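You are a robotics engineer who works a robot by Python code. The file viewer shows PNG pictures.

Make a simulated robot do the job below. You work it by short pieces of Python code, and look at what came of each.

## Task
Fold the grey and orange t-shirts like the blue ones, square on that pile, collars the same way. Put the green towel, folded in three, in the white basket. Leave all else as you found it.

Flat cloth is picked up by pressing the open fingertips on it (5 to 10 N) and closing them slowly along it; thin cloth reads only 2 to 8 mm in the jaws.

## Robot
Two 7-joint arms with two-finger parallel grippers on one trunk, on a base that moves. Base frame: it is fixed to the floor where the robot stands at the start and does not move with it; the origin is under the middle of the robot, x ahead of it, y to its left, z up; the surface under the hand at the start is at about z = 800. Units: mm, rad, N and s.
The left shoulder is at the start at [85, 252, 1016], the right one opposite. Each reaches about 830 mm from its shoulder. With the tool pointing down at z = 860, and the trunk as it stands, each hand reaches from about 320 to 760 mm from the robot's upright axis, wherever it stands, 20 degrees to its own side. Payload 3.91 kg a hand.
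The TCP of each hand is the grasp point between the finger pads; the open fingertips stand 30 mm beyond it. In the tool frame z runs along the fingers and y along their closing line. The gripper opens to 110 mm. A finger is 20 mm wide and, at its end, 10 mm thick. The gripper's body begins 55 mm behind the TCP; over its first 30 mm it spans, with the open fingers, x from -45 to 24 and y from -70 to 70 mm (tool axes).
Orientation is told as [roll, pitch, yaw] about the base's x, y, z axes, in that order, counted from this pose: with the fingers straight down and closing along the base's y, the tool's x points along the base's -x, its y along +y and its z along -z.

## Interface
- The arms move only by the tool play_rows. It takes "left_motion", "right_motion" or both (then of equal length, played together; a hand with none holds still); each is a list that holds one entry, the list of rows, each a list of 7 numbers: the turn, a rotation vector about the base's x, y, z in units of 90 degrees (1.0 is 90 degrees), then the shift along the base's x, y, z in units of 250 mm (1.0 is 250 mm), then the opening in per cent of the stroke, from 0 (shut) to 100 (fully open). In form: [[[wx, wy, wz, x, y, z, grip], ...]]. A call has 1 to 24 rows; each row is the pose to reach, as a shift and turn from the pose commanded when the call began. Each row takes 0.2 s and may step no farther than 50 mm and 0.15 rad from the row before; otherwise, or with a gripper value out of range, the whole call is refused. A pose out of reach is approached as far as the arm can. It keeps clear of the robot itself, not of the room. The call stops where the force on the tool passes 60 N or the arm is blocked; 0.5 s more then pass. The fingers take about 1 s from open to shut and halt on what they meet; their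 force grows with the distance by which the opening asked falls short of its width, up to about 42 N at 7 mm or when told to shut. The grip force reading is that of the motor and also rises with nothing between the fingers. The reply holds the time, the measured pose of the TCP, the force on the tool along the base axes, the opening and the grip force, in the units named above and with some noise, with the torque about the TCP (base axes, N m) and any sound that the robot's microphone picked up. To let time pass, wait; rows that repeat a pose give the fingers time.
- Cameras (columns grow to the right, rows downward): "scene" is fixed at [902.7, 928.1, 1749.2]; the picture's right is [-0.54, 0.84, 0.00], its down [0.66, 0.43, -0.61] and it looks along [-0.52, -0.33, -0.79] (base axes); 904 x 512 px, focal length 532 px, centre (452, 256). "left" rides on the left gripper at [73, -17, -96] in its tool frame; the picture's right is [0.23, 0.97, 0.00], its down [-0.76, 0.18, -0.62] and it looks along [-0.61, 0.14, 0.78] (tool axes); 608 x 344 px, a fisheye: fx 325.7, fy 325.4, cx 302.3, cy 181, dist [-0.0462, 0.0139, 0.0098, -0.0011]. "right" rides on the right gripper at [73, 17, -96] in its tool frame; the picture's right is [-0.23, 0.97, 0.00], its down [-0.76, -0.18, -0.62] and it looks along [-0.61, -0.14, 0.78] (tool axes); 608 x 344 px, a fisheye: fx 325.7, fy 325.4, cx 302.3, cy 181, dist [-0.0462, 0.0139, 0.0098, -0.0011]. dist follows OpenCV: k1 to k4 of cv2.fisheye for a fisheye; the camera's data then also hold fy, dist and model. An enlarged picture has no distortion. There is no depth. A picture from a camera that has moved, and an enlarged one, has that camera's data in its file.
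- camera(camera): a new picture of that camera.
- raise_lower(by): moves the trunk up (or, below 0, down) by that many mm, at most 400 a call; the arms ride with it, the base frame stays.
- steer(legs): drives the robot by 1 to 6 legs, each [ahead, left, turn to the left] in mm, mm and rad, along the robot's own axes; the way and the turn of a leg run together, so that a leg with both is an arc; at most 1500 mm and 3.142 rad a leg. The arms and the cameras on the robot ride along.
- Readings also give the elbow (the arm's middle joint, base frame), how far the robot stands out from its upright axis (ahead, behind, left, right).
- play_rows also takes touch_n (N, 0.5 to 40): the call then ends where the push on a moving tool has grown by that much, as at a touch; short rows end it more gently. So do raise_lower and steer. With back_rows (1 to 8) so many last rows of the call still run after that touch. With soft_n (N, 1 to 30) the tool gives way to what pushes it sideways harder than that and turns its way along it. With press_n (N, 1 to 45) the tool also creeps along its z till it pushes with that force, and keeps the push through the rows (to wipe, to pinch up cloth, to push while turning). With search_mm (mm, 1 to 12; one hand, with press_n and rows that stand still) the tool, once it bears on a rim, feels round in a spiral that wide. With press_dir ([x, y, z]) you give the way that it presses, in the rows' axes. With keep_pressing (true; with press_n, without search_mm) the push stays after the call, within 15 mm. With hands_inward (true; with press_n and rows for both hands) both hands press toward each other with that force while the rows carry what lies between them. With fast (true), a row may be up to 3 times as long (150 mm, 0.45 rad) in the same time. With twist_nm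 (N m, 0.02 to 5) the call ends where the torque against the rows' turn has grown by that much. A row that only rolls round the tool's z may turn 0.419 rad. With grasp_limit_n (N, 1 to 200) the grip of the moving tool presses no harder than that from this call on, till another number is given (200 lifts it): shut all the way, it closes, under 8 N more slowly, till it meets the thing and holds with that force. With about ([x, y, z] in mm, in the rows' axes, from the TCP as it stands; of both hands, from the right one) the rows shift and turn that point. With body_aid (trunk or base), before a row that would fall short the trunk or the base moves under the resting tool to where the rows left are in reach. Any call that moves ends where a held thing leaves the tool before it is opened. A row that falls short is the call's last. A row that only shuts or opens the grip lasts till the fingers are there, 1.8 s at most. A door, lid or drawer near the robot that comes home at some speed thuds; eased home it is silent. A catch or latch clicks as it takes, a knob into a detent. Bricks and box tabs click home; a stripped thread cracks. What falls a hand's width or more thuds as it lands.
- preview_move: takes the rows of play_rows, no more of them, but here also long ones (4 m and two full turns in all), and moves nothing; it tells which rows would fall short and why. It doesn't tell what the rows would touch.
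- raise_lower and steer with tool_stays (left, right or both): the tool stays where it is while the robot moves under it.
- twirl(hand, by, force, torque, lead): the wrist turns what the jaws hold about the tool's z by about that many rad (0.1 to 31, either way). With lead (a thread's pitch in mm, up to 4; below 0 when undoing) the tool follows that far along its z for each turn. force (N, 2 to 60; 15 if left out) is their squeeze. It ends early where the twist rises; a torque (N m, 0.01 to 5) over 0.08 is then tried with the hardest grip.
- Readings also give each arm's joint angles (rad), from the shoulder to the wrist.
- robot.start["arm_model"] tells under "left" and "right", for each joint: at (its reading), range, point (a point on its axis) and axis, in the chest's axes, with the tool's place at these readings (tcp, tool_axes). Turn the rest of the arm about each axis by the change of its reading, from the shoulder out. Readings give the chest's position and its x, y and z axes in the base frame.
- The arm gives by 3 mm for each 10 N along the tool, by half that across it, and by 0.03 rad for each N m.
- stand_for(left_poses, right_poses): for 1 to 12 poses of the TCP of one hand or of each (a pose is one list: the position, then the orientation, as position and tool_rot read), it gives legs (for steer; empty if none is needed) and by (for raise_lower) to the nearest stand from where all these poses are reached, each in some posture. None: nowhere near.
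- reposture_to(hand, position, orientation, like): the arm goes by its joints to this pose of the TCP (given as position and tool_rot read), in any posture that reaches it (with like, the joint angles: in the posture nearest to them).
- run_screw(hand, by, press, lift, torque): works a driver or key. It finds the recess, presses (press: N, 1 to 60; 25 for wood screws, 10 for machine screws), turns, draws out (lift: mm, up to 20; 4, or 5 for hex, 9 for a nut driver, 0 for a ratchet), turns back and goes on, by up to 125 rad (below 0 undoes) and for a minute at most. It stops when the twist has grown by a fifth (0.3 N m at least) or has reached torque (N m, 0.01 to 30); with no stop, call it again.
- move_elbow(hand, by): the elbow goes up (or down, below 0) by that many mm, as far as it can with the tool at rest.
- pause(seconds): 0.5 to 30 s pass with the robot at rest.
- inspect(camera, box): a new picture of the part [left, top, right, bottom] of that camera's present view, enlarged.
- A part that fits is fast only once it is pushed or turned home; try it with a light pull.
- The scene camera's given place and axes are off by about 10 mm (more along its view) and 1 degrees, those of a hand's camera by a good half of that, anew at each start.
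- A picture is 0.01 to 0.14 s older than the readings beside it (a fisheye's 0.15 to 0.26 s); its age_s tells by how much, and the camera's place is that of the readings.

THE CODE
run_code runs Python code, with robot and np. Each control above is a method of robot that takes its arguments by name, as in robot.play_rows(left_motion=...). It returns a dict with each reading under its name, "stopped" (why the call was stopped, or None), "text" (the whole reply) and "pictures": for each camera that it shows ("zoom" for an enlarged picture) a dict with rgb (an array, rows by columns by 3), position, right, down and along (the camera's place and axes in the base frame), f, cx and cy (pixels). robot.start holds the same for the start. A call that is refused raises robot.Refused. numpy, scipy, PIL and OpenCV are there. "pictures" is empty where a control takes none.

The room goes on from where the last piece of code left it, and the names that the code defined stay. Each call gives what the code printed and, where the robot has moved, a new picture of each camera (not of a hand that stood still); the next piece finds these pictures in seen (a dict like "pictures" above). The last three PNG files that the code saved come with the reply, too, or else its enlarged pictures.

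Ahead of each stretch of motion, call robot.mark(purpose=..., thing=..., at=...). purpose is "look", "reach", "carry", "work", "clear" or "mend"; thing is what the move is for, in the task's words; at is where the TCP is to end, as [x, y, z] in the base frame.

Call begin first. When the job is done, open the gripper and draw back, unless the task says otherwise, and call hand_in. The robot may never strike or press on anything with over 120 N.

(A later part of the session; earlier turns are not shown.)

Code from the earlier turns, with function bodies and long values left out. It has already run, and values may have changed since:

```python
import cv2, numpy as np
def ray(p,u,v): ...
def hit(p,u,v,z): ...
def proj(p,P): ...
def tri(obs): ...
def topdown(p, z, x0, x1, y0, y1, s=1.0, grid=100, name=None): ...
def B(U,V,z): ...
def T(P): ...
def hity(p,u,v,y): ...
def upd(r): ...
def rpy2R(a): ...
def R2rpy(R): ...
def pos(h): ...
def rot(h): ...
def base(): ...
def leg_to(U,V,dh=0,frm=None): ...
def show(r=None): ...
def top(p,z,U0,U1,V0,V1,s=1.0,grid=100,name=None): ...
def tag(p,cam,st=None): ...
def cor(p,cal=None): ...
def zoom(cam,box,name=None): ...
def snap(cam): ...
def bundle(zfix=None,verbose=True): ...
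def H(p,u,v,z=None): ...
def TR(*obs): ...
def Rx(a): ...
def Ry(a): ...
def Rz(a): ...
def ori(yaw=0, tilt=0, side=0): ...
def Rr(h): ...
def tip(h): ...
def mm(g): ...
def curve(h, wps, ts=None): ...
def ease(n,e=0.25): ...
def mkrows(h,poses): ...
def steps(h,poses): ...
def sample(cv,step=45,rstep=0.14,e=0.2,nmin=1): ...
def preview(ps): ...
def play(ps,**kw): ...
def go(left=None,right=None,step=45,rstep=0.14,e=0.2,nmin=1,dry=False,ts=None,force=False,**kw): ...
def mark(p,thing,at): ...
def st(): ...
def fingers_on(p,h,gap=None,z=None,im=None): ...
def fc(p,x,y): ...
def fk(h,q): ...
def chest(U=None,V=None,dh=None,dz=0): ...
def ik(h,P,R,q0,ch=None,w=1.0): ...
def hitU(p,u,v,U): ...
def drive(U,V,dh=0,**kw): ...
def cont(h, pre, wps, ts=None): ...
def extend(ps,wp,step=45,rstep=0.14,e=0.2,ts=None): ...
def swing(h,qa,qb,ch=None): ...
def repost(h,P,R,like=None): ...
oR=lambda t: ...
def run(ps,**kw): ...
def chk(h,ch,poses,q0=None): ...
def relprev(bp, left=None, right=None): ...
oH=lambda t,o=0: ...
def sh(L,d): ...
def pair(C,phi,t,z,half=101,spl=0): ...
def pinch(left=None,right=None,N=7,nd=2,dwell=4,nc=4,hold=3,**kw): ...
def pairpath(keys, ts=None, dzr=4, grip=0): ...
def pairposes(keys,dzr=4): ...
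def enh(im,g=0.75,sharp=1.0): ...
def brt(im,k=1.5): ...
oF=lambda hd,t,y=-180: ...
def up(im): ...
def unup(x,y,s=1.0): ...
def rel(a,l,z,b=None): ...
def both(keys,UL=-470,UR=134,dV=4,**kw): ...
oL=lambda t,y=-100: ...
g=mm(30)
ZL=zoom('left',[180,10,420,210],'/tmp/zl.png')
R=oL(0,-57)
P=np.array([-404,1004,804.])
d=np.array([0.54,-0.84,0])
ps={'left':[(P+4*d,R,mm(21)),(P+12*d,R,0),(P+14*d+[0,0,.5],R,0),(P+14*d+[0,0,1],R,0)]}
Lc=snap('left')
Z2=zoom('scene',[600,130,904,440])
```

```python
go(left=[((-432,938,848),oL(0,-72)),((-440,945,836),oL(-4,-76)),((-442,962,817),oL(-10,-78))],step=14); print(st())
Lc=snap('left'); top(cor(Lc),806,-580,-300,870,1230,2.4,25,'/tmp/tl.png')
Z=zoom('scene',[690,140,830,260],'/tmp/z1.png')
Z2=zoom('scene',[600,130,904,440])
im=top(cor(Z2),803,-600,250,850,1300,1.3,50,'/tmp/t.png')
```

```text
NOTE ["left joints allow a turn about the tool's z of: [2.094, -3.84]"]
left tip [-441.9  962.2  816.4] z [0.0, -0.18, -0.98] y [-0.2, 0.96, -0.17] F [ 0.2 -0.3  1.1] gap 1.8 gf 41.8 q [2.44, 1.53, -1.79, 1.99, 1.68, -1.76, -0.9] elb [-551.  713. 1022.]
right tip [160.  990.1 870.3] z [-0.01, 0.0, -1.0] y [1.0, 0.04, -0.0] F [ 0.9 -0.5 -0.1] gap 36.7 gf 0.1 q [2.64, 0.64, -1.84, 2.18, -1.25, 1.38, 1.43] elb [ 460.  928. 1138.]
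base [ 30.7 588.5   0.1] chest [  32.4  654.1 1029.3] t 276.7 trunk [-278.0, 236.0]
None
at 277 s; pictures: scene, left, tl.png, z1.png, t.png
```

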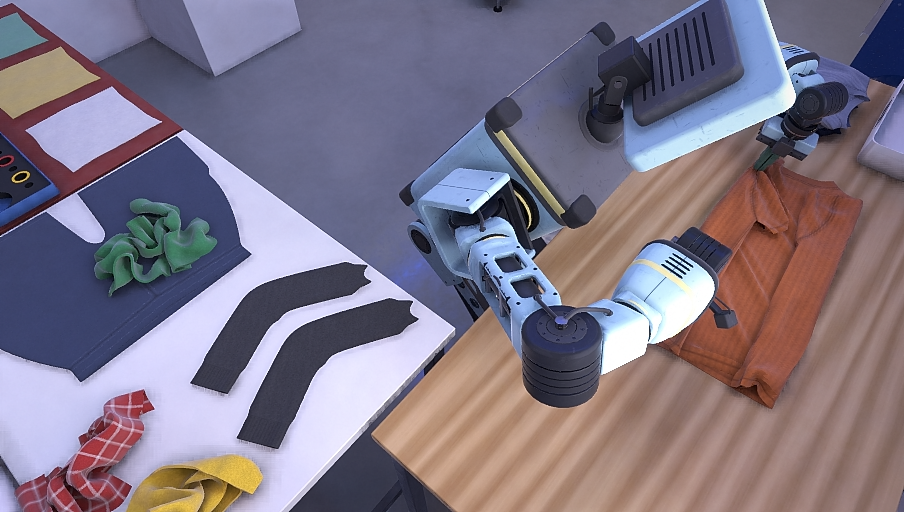

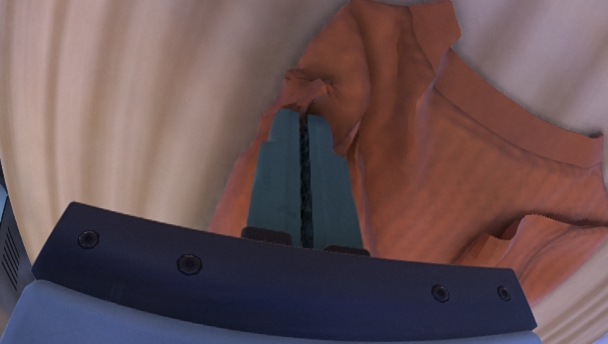

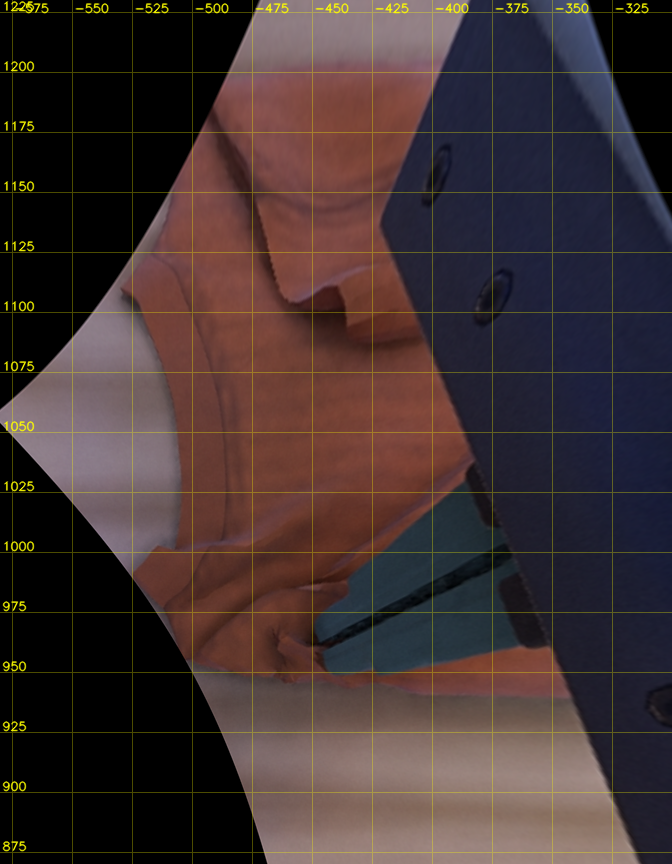

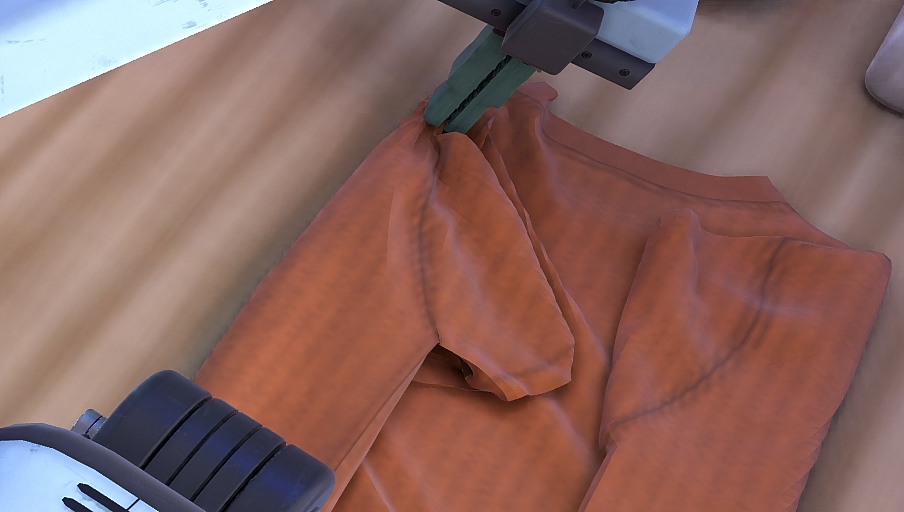

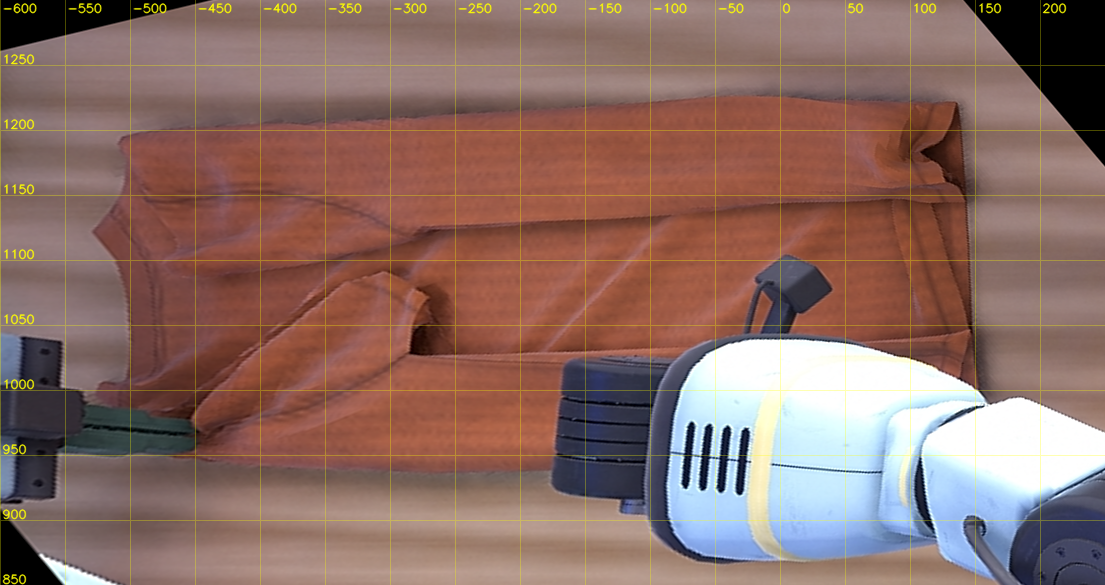

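```python
go(left=[((-438,930,816),oL(-4,-78))],step=10); print(st())
Lc=snap('left'); top(cor(Lc),806,-580,-300,870,1230,2.4,25,'/tmp/tl.png')
Z=zoom('scene',[690,140,830,260],'/tmp/z1.png')
Z2=zoom('scene',[600,130,904,440])
im=top(cor(Z2),803,-600,250,850,1300,1.3,50,'/tmp/t.png')
```

```text
NOTE ["left joints allow a turn about the tool's z of: [2.094, -3.84]"]
left tip [-438.3  930.6  816.5] z [-0.01, -0.07, -1.0] y [-0.21, 0.98, -0.07] F [0.1 0.2 0.7] gap 1.8 gf 42.5 q [2.44, 1.69, -1.76, 2.17, 1.62, -1.72, -0.87] elb [-553.  661. 1010.]
right tip [160.2 990.1 870.3] z [-0.01, 0.0, -1.0] y [1.0, 0.04, -0.0] F [ 0.9 -0.5 -0.2] gap 36.7 gf 0.0 q [2.64, 0.64, -1.84, 2.18, -1.25, 1.38, 1.43] elb [ 460.  928. 1138.]
base [ 30.7 588.5   0.1] chest [  32.5  654.1 1029.3] t 278.3 trunk [-278.0, 236.0]
None
at 279 s; pictures: scene, left, tl.png, z1.png, t.png
```

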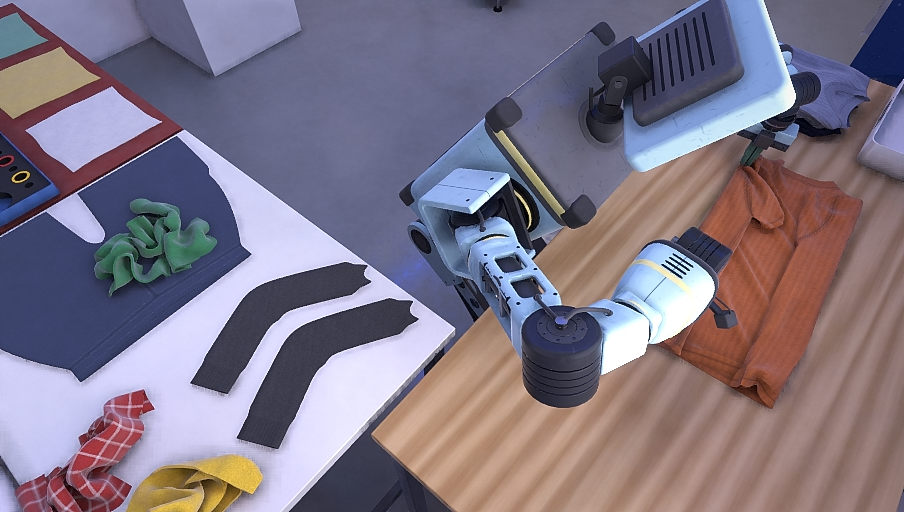

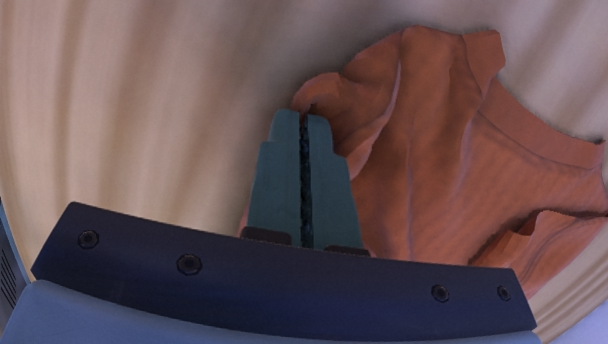

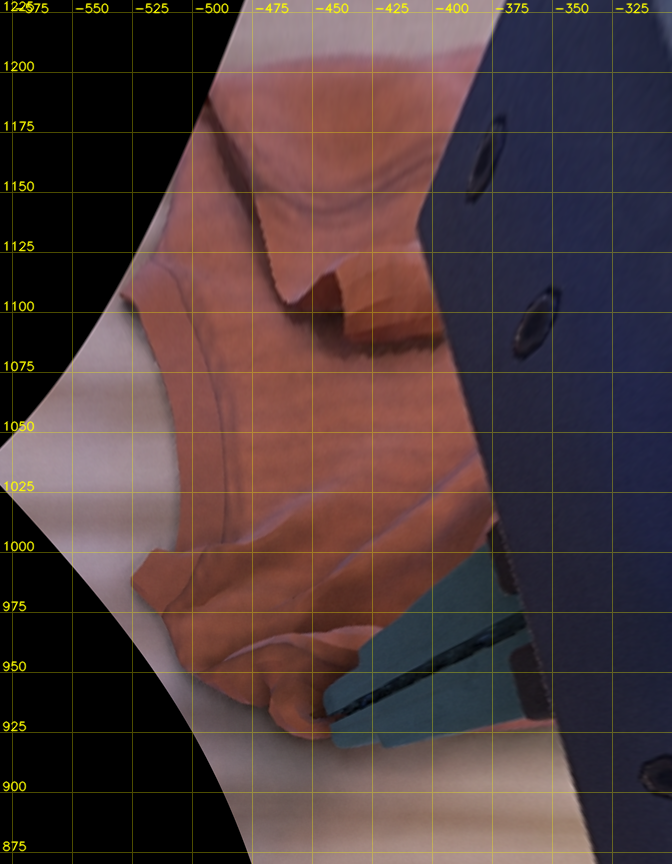

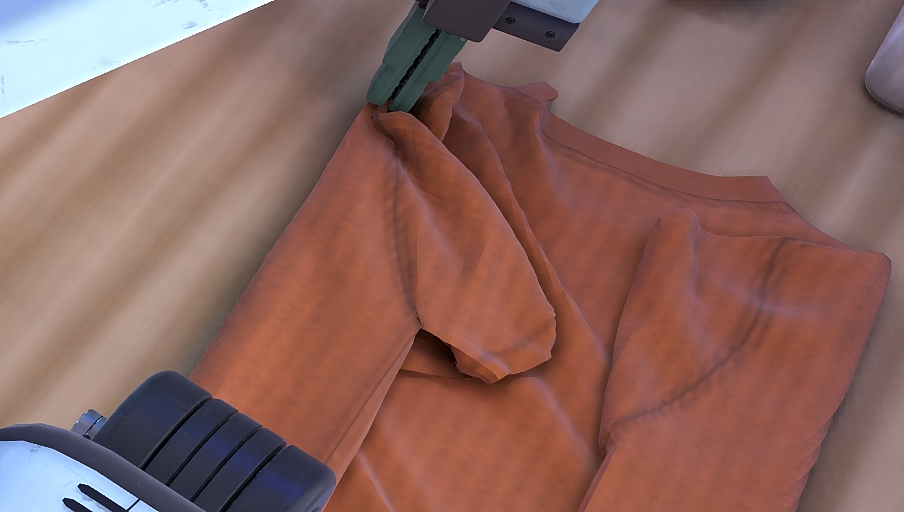

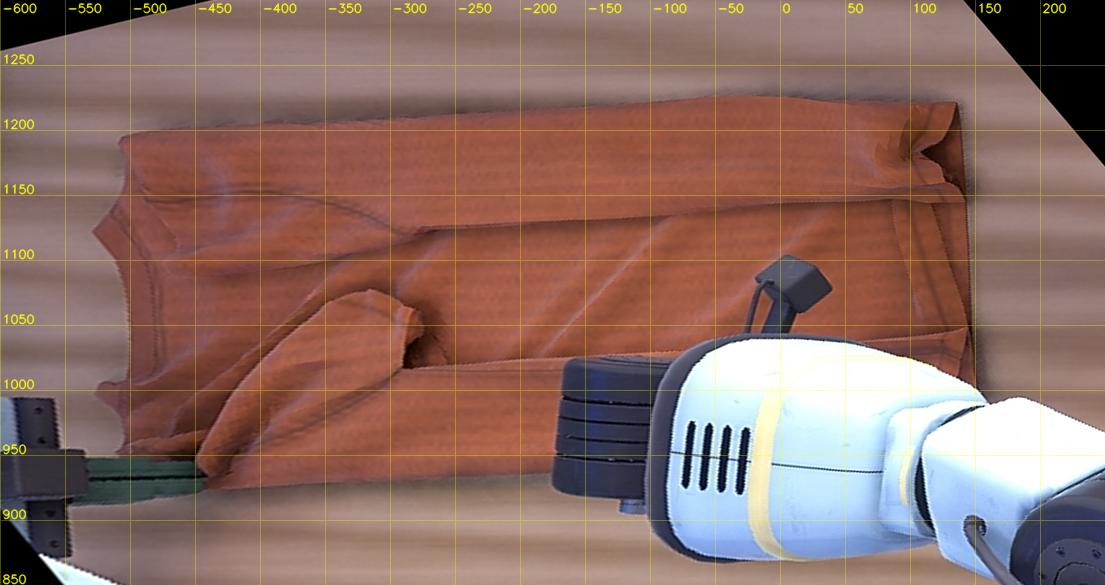

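```python
go(left=[((-441,938,846),oL(-2,-78)),((-446,964,848),oL(-10,-78)),((-449,982,829),oL(-18,-78))],step=16)
mark('clear','orange t-shirt',(-380,1060,900))
ps={'left':[((-449,983,830),oL(-18,-78),mm(18)),((-449,988,838),oL(-17,-78),mm(22)),((-445,998,862),oL(-14,-80),mm(24))]}
ps={h:[(np.array(p,float),R,g) for p,R,g in v] for h,v in ps.items()}
ps=extend(ps,dict(left=[((-380,1050,925),oL(-5,-95),mm(28))]))
run(ps); print(st())
Lc=snap('left'); top(cor(Lc),806,-580,-250,870,1230,2.4,25,'/tmp/tl.png')
Z=zoom('scene',[690,140,830,260],'/tmp/z1.png')
Z2=zoom('scene',[600,130,904,440])
im=top(cor(Z2),803,-600,250,850,1300,1.3,50,'/tmp/t.png')
```

```text
NOTE ["left joints allow a turn about the tool's z of: [1.92, -3.84]"]
NOTE ["left joints allow a turn about the tool's z of: [1.92, -4.014]"]
left tip [-379.7 1050.7  925.3] z [-0.01, -0.09, -1.0] y [0.09, 0.99, -0.09] F [-0.3  0.2  0.3] gap 26.6 gf 0.0 q [2.59, 1.21, -1.7, 1.79, 1.82, -1.86, -1.06] elb [-520.  805. 1073.]
right tip [160.1 990.2 870.2] z [-0.01, 0.0, -1.0] y [1.0, 0.04, -0.0] F [ 0.7 -0.3 -0.1] gap 36.7 gf 0.0 q [2.64, 0.64, -1.84, 2.18, -1.25, 1.38, 1.43] elb [ 460.  928. 1138.]
base [ 30.7 588.5   0.1] chest [  32.5  654.2 1029.5] t 282.8 trunk [-278.0, 236.0]
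None
at 283 s; pictures: scene, left, tl.png, z1.png, t.png
```

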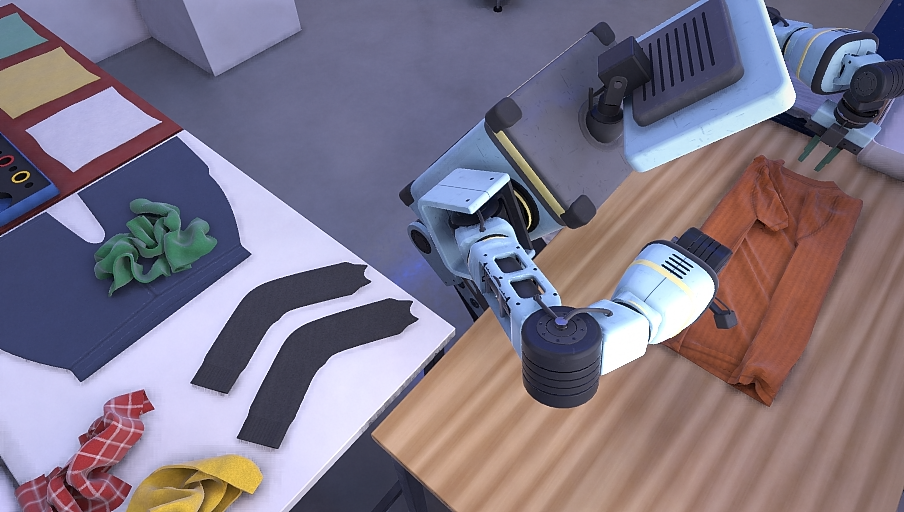

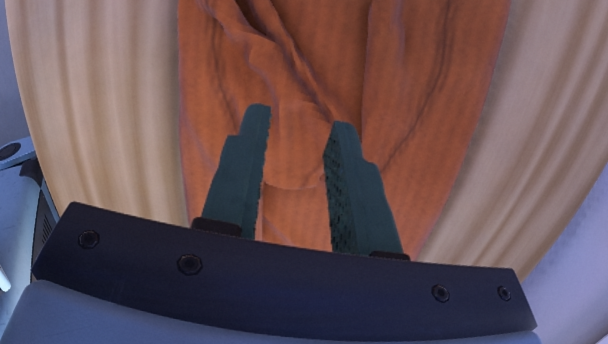

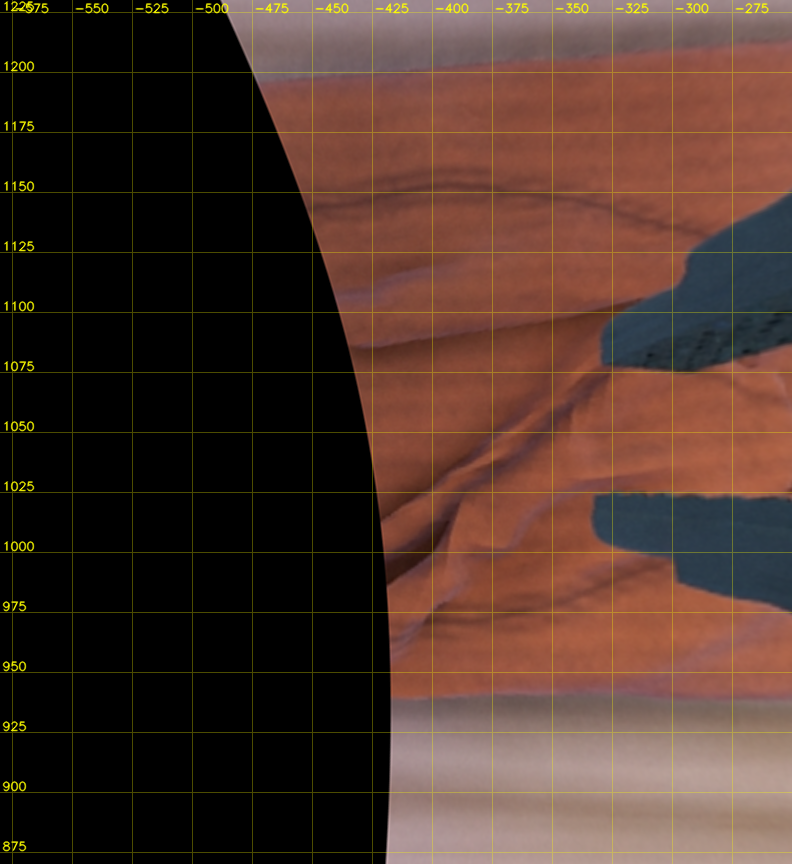

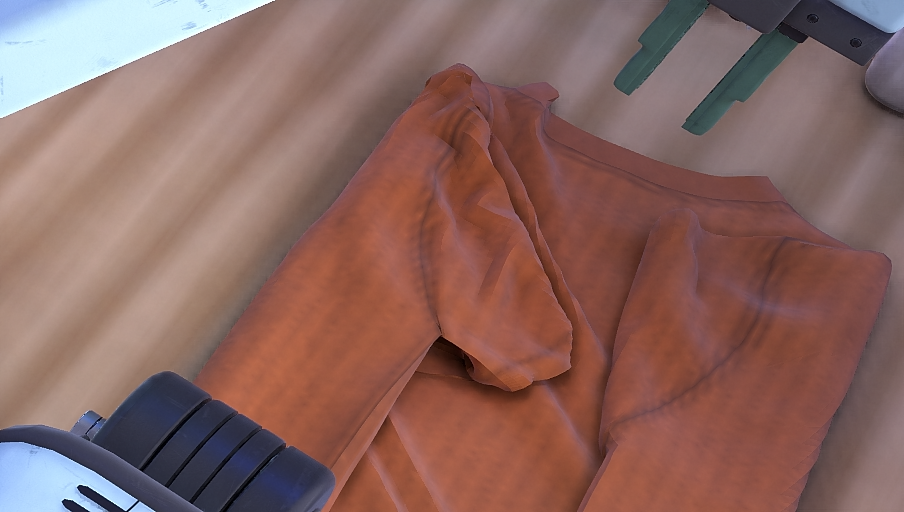

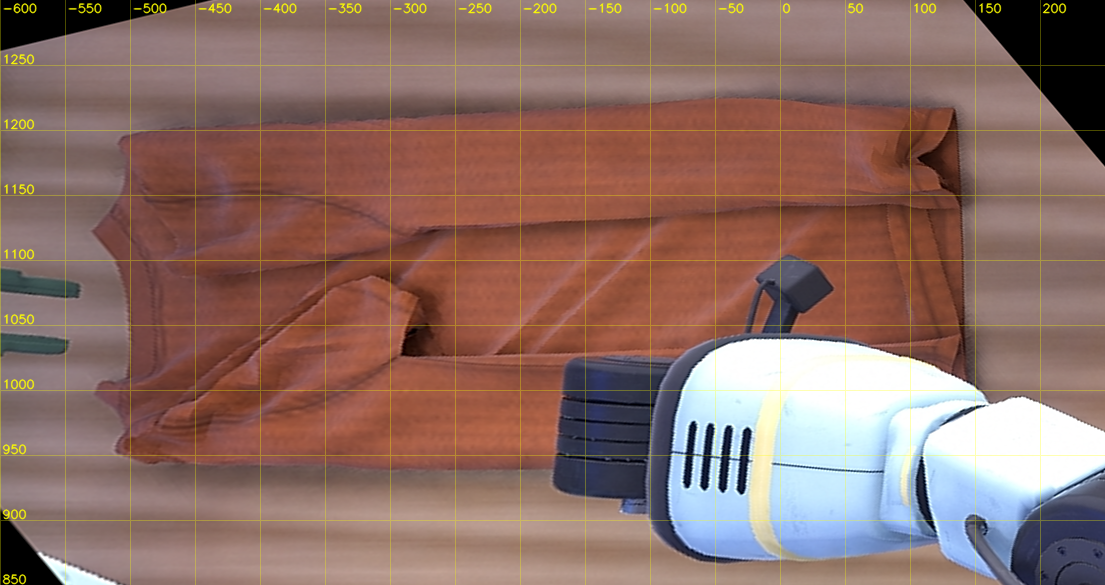

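```python
mark('reach','orange t-shirt hem',(120,1192,806))
go(left=[((-130,1150,930),Rx(3)@ori(-135),mm(34)),((118,1190,872),oH(0,8),mm(40))],right=[((150,988,872),oH(0,0),mm(40)),((128,984,862),oH(0,0),mm(40))],ts=[0,1,2]); print(st())
Lc=snap('left'); Rc=snap('right')
top(cor(Lc),804,0,200,1100,1280,4,25,'/tmp/tl.png'); top(cor(Rc),808,0,200,900,1080,4,25,'/tmp/tr.png');
```

```text
NOTE ["left joints allow a turn about the tool's z of: [0.873, -4.538]", "right joints allow a turn about the tool's z of: [1.571, -4.538]"]
left tip [ 117.7 1189.1  871.8] z [0.0, 0.14, -0.99] y [1.0, 0.04, 0.01] F [-0.1 -0.1  0.4] gap 38.5 gf 0.0 q [2.36, -0.15, -1.64, 0.94, 1.66, -1.53, -2.02] elb [-141.  990. 1076.]
right tip [128.3 983.8 862.1] z [0.0, -0.0, -1.0] y [1.0, 0.03, 0.0] F [ 0.9 -0.6 -0.2] gap 40.0 gf 0.0 q [2.62, 0.53, -1.83, 2.16, -1.26, 1.35, 1.51] elb [ 428.  947. 1141.]
base [ 30.6 588.5   0.1] chest [  32.5  654.1 1030.7] t 286.3 trunk [-278.0, 236.0]
None
at 286 s; pictures: scene, right, left, tl.png, tr.png
```

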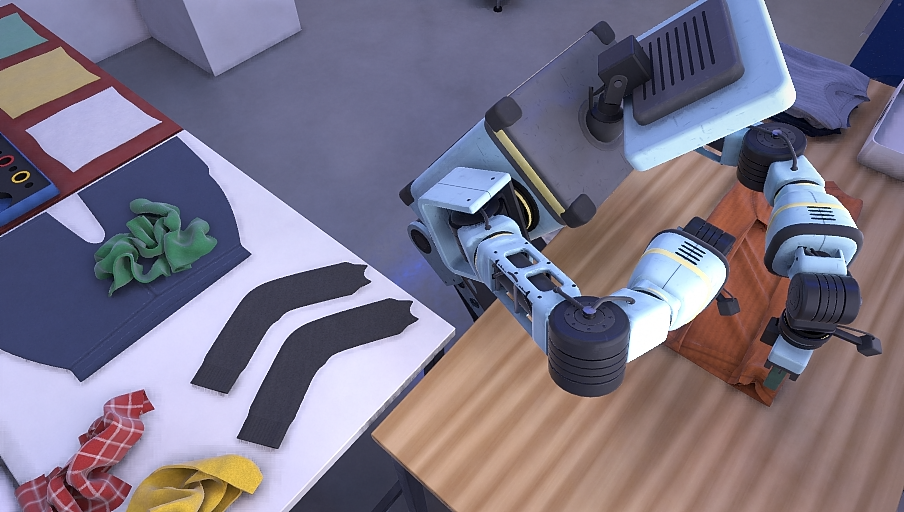

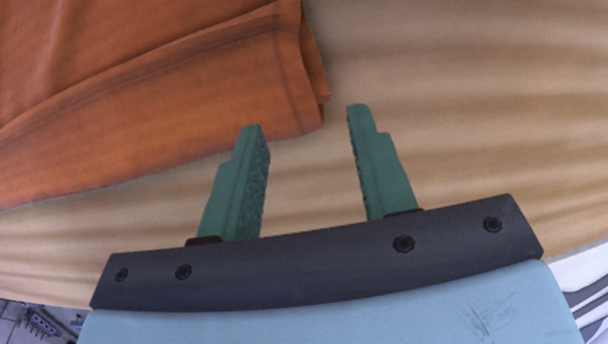

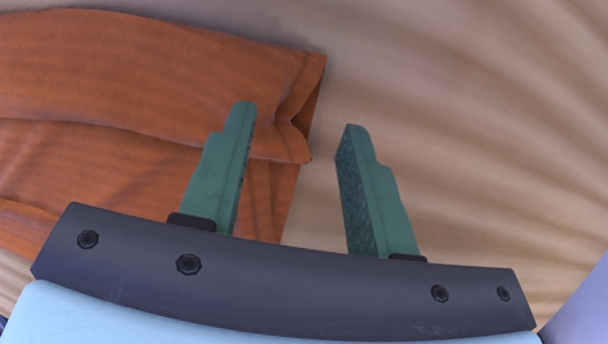

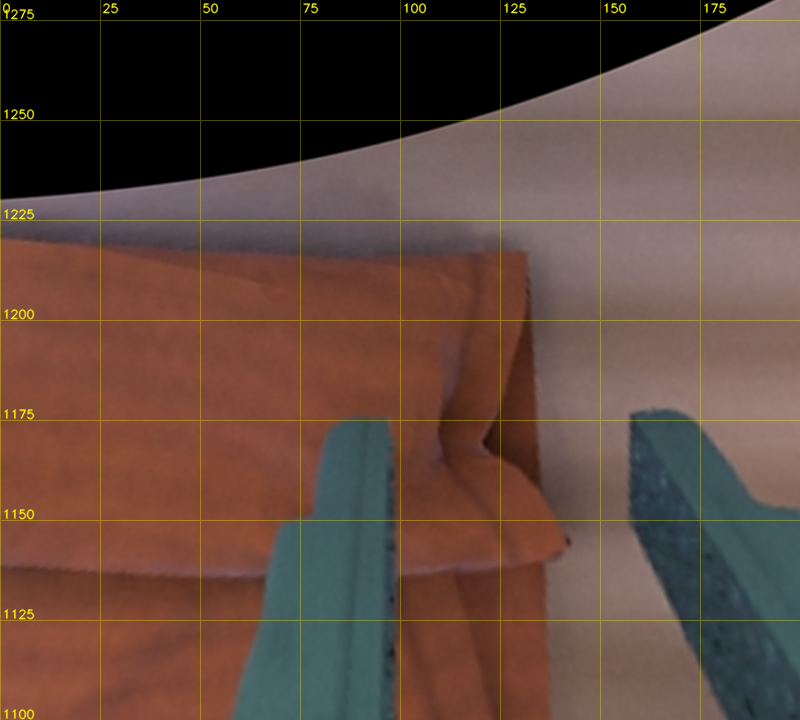

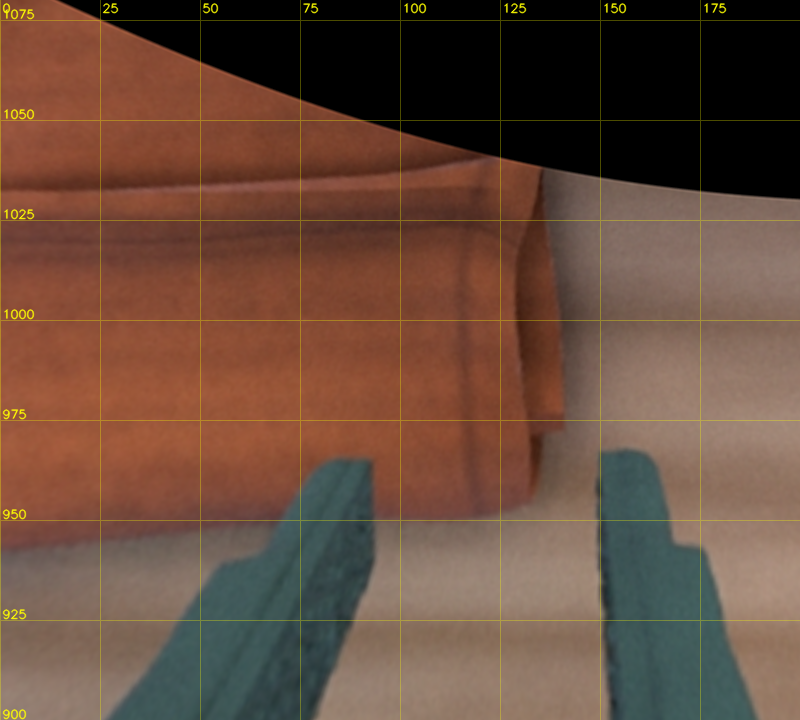

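```python
for bu in (-175,-215,-250):
    d=30.6-bu
    for u0 in (-20,):
        u1=u0-d
        L=[((u1,1183,935),oH(12,10)),((min(u1,-330),1180,905),oH(20,8)),((-400,1177,850),oH(28,6)),((-425,1175,826),oH(32,6)),((-480,1175,826),oH(30,6))]
        Rr_=[((u1,973,939),oH(-10,0)),((min(u1,-330),970,909),oH(5,0)),((-400,967,854),oH(20,0)),((-425,965,830),oH(30,0)),((-480,965,830),oH(28,0))]
        print(bu,u1,relprev((bu,585,0),L,Rr_))
```

```text
-175 -225.6 right hand would fall short: row 2, 3, 4, 5 (row 2: the arm would meet the robot's body; short by 24.0 mm and 0.052 rad; no clear posture reaches the last pose from here; it does with the base 0.0 mm ahead and 300.0 to the left and the trunk moved by 150.0; with body_aid the robot looks for a place from which the rows are in reach)
-215 -265.6 right hand would fall short: row 3, 4, 5 (row 3: the arm would meet the robot's body; short by 93.0 mm and 0.244 rad; no clear posture reaches the last pose from here; it does with the base 0.0 mm ahead and 200.0 to the left and the trunk moved by 150.0; with body_aid the robot looks for a place from which the rows are in reach)
-250 -300.6 right hand would fall short: row 3, 4, 5 (row 3: the arm would meet the robot's body; short by 68.0 mm and 0.175 rad; no clear posture reaches the last pose from here; it does with the base 0.0 mm ahead and 200.0 to the left and the trunk moved by 150.0; with body_aid the robot looks for a place from which the rows are in reach)
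at 286 s; pictures: scene
```

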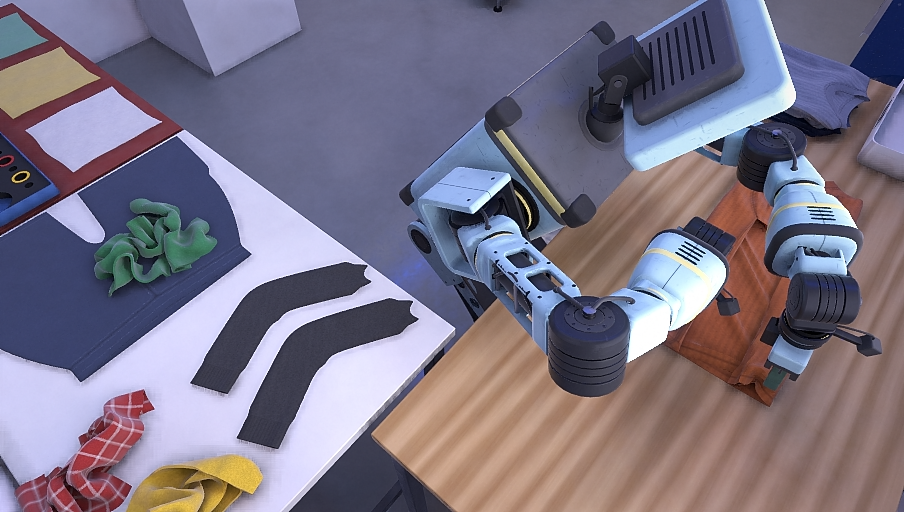

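```python
for bu,bv in ((-250,575),(-305,575)):
  for tr in (0,-10,-20):
    d=30.6-bu; u0=-20
    u1=u0-d
    L=[((u1,1183,935),oH(12,10)),((min(u1,-370),1180,895),oH(15,8)),((-405,1177,850),oH(18,6)),((-425,1175,826),oH(20,6)),((-480,1175,826),oH(20,6))]
    Rr_=[((u1,973,939),oH(-20,0)),((min(u1,-370),970,899),oH(tr,0)),((-405,967,854),oH(tr,0)),((-425,965,830),oH(tr,0)),((-480,965,830),oH(tr,0))]
    print(bu,tr,u1,relprev((bu,bv,0),L,Rr_)[:200])
```

```text
-250 0 -300.6 right hand would fall short: row 4, 5 (row 4: the arm would meet the robot's body; short by 31.0 mm and 0.0 rad; no clear posture reaches the last pose from here; it does with the base 71.0 mm ahead a
-250 -10 -300.6 right hand would fall short: row 5 (row 5: the arm would meet the robot's body; short by 28.0 mm and 0.0 rad; no clear posture reaches the last pose from here; it does with the base 71.0 mm ahead and 
-250 -20 -300.6 every row is in reach
-305 0 -355.6 right hand would fall short: row 5 (row 5: the arm would meet the robot's body; short by 17.0 mm and 0.0 rad; the last pose is in reach with the trunk moved by 100.0 mm; with body_aid the robot looks 
-305 -10 -355.6 every row is in reach
-305 -20 -355.6 every row is in reach
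at 286 s; pictures: scene
```

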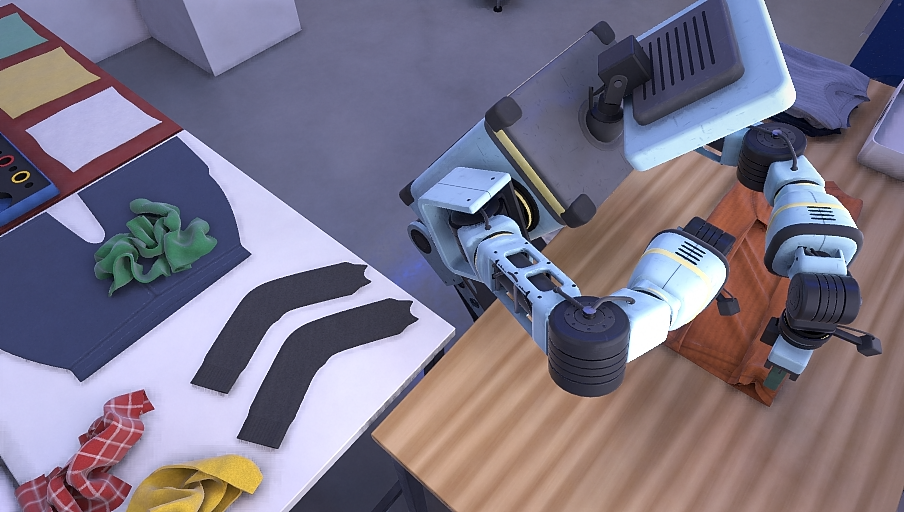

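```python
mark('reach','orange t-shirt hem',(115,1192,803))
go(left=[((117,1190,826),oH(-7,8),mm(42))],right=[((124,982,830),oH(-7,0),mm(42))],step=25)
pinch(left=dict(at=(115,1192,804),shift=(-12,0,-1),lead=1,last=20),right=dict(at=(122,982,808),shift=(-12,0,-1),lead=1,last=20),N=7); print(st())
```

```text
rows 2 left hand would fall short: row 2 (row 2: the arm would meet the robot's body; short by 17.0 mm and 0.052 rad; no clear posture reaches the last pose from here; it does with the base 0.0 mm ahead and -100.0 to the left; it does with the tool turned by [0.175, -0.192, -0.052] rad about the base axes; with body_aid the robot looks for a place from which the rows are in reach)
Traceback (most recent call last):
  File "code127", line 2, in <module>
    go(left=[((117,1190,826),oH(-7,8),mm(42))],right=[((124,982,830),oH(-7,0),mm(42))],step=25)
    ~~^^^^^^^^^^^^^^^^^^^^^^^^^^^^^^^^^^^^^^^^^^^^^^^^^^^^^^^^^^^^^^^^^^^^^^^^^^^^^^^^^^^^^^^^^
  File "code13", line 59, in go
    if not dry: raise RuntimeError('not moved')
                ^^^^^^^^^^^^^^^^^^^^^^^^^^^^^^^
RuntimeError: not moved
at 286 s; pictures: scene
```

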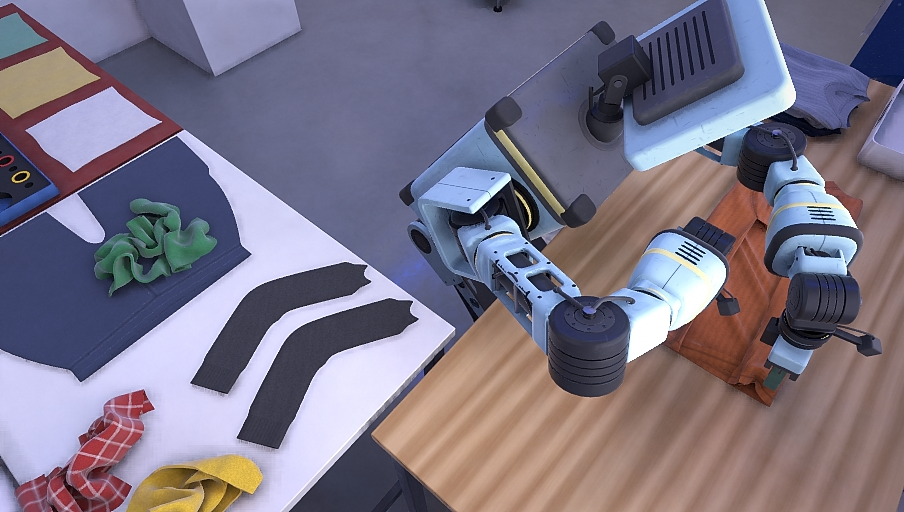

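```python
for t,o in ((0,8),(-3,8),(-3,11),(-5,12)):
    ps={'left':[(np.array([117,1190,835.]),oH(t,o),mm(42)),(np.array([115,1192,802.]),oH(t,o),mm(42)),(np.array([103,1192,798.]),oH(t,o),0)],
        'right':[(np.array([124,982,835.]),oH(-7,0),mm(42)),(np.array([122,982,806.]),oH(-7,0),mm(42)),(np.array([110,982,802.]),oH(-7,0),0)]}
    print(t,o,preview(ps)[:160])
```

```text
0 8 every row is in reach
-3 8 every row is in reach
-3 11 every row is in reach
-5 12 every row is in reach
at 286 s; pictures: scene
```

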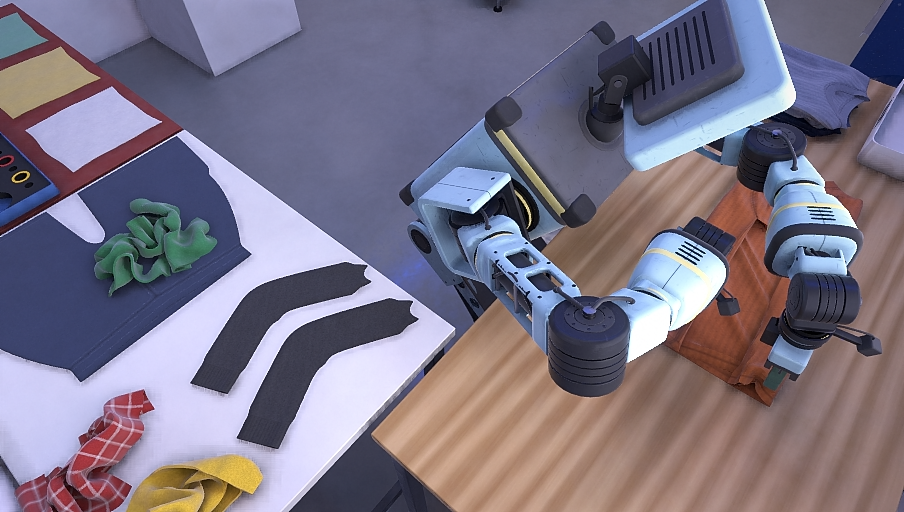

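```python
mark('reach','orange t-shirt hem',(113,1192,803))
go(left=[((115,1191,824),oH(-3,8),mm(42))],right=[((123,982,828),oH(-7,0),mm(42))],step=25)
pinch(left=dict(at=(112,1192,804),shift=(-12,0,0),lead=1,last=20),right=dict(at=(120,982,808),shift=(-12,0,-1),lead=1,last=20),N=7); print(st())
ZL=zoom('left',[200,20,420,190],'/tmp/zl.png'); ZR=zoom('right',[200,20,420,190],'/tmp/zr.png')
```

```text
NOTE ["left joints allow a turn about the tool's z of: [0.873, -4.887]", "right joints allow a turn about the tool's z of: [1.571, -4.538]"]
NOTE ["left joints allow a turn about the tool's z of: [0.873, -4.887]", "right joints allow a turn about the tool's z of: [1.396, -4.538]"]
left tip [ 101.  1191.7  803.8] z [-0.05, 0.14, -0.99] y [1.0, 0.04, -0.04] F [1.3 0.3 6.9] gap 2.9 gf 18.1 q [2.25, -0.13, -1.7, 0.98, 1.56, -1.48, -1.99] elb [-148.  996. 1039.]
right tip [108.4 982.  805.3] z [-0.12, 0.0, -0.99] y [0.99, 0.03, -0.12] F [ 1.7 -0.3  5.8] gap 5.0 gf 42.2 q [2.48, 0.55, -1.87, 2.2, -1.45, 1.19, 1.57] elb [ 433.  959. 1099.]
base [ 30.7 588.5   0.1] chest [  32.9  653.4 1030.7] t 290.3 trunk [-278.0, 236.0]
None
at 291 s; pictures: scene, right, left, zl.png, zr.png
```

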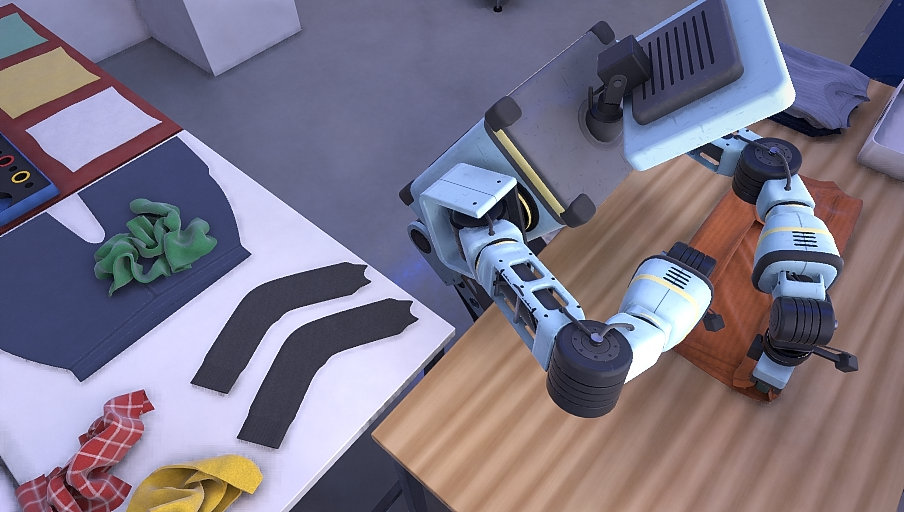

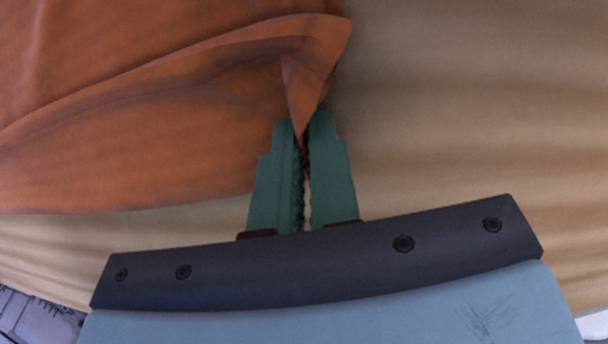

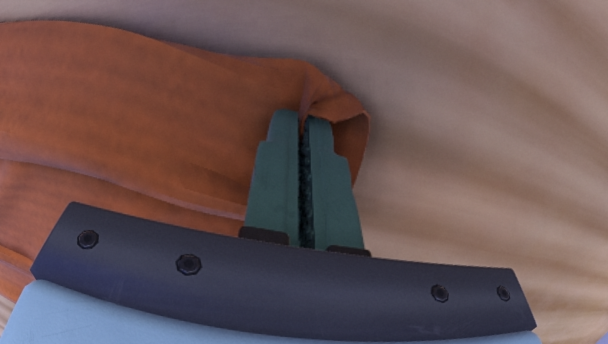

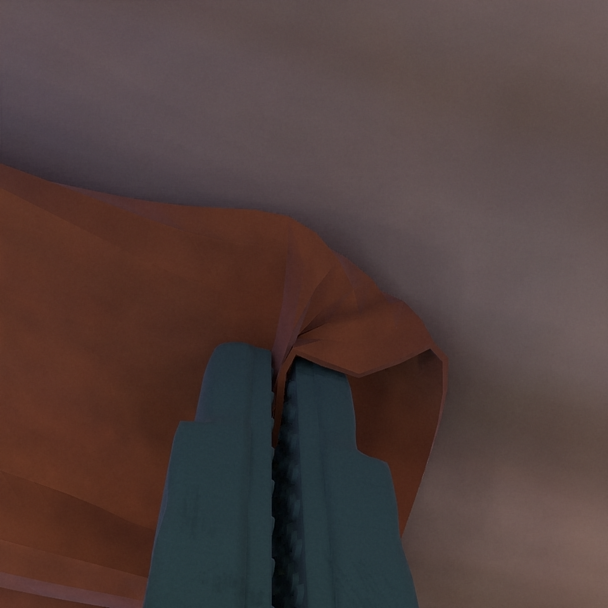

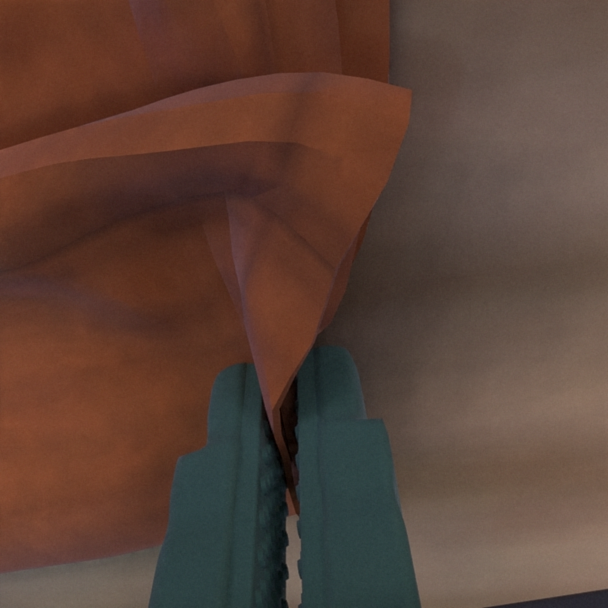

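```python
mark('work','orange t-shirt',(-425,1175,826))
go(left=[((103,1192,822),oH(-2,8)),((78,1191,885),oH(4,9)),((5,1188,935),oH(12,10))],
   right=[((127,980,822),oH(-8,0)),((98,980,888),oH(-14,0)),((20,978,939),oH(-18,0))],ts=[0,0.7,1.6,2.6],step=28); print(st())
Z2=zoom('scene',[640,130,904,440],'/tmp/z2.png')
```

```text
NOTE ["left joints allow a turn about the tool's z of: [0.873, -5.061]", "right joints allow a turn about the tool's z of: [1.571, -4.712]"]
left tip [   3.5 1187.7  932.2] z [0.2, 0.17, -0.96] y [0.98, -0.0, 0.21] F [-0.2  0.1  0.3] gap 2.9 gf 18.3 q [2.36, 0.32, -1.48, 1.4, 1.67, -1.48, -2.03] elb [-297.  988. 1086.]
right tip [ 19.3 977.5 936.1] z [-0.31, 0.0, -0.95] y [0.95, 0.04, -0.31] F [ 0.8 -0.3 -0.8] gap 5.0 gf 42.8 q [2.61, 0.43, -1.63, 2.05, -1.17, 1.19, 1.56] elb [ 395.  958. 1153.]
base [ 30.7 588.5   0.1] chest [  32.6  653.3 1034. ] t 293.7 trunk [-278.0, 236.0]
None
at 294 s; pictures: scene, right, left, z2.png
```

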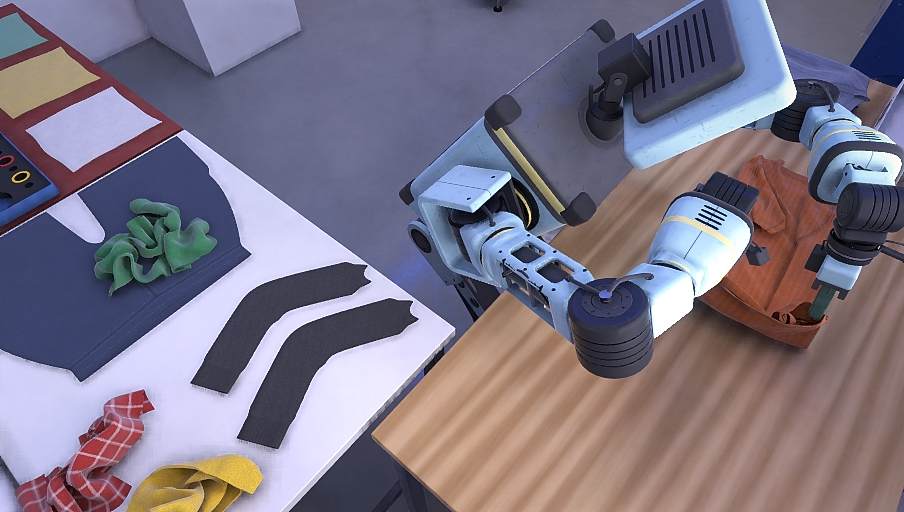

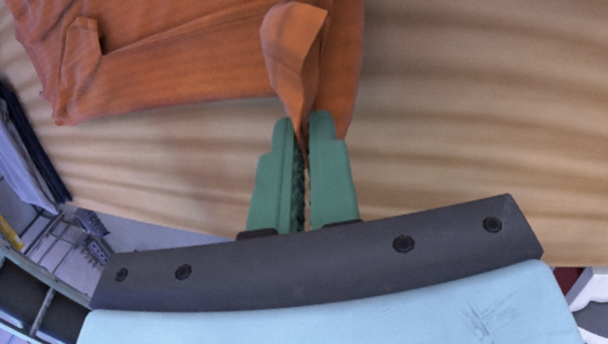

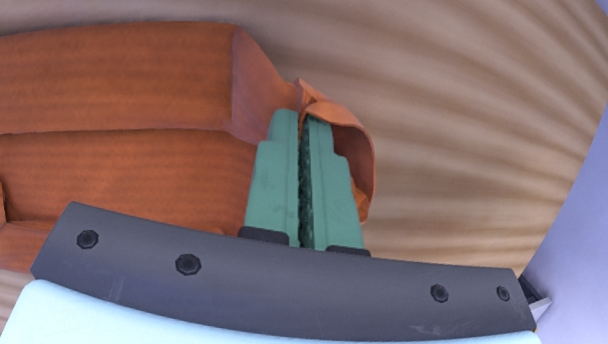

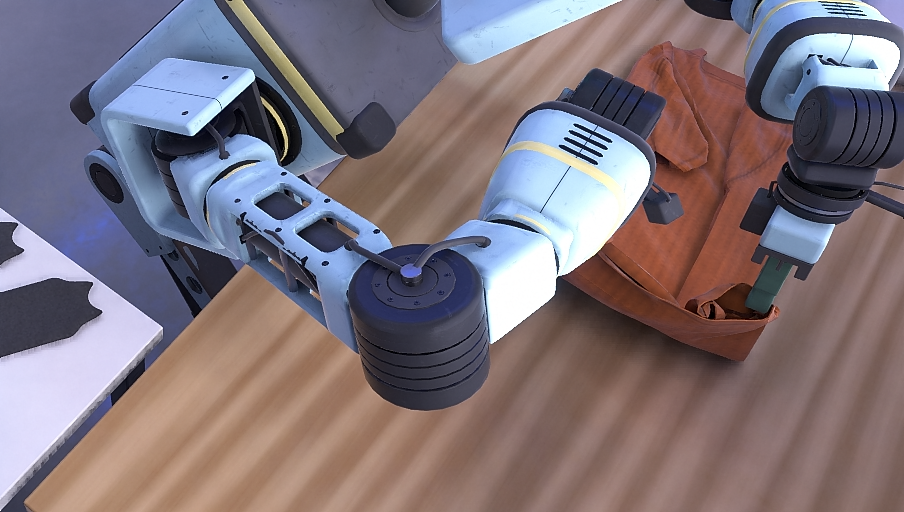

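```python
drive(-305,578,0); print(st())
Z2=zoom('scene',[640,110,904,340],'/tmp/z2.png')
im=top(cor(Z2),803,-600,0,850,1300,1.6,50,'/tmp/t.png')
```

```text
left tip [-337.  1178.8  931.7] z [0.2, 0.17, -0.96] y [0.98, -0.01, 0.2] F [ 0.1 -0.2  0.3] gap 2.9 gf 18.9 q [2.36, 0.32, -1.48, 1.4, 1.67, -1.49, -2.03] elb [-638.  979. 1086.]
right tip [-321.3  968.   936.8] z [-0.31, 0.0, -0.95] y [0.95, 0.04, -0.31] F [ 0.7 -0.3 -0.7] gap 5.0 gf 42.2 q [2.61, 0.43, -1.62, 2.05, -1.17, 1.19, 1.56] elb [  54.  946. 1153.]
base [-310.5  575.2   -0.1] chest [-309.4  643.7 1033.6] t 298.2 trunk [-282.0, 232.0]
None
at 298 s; pictures: scene, right, left, z2.png, t.png
```

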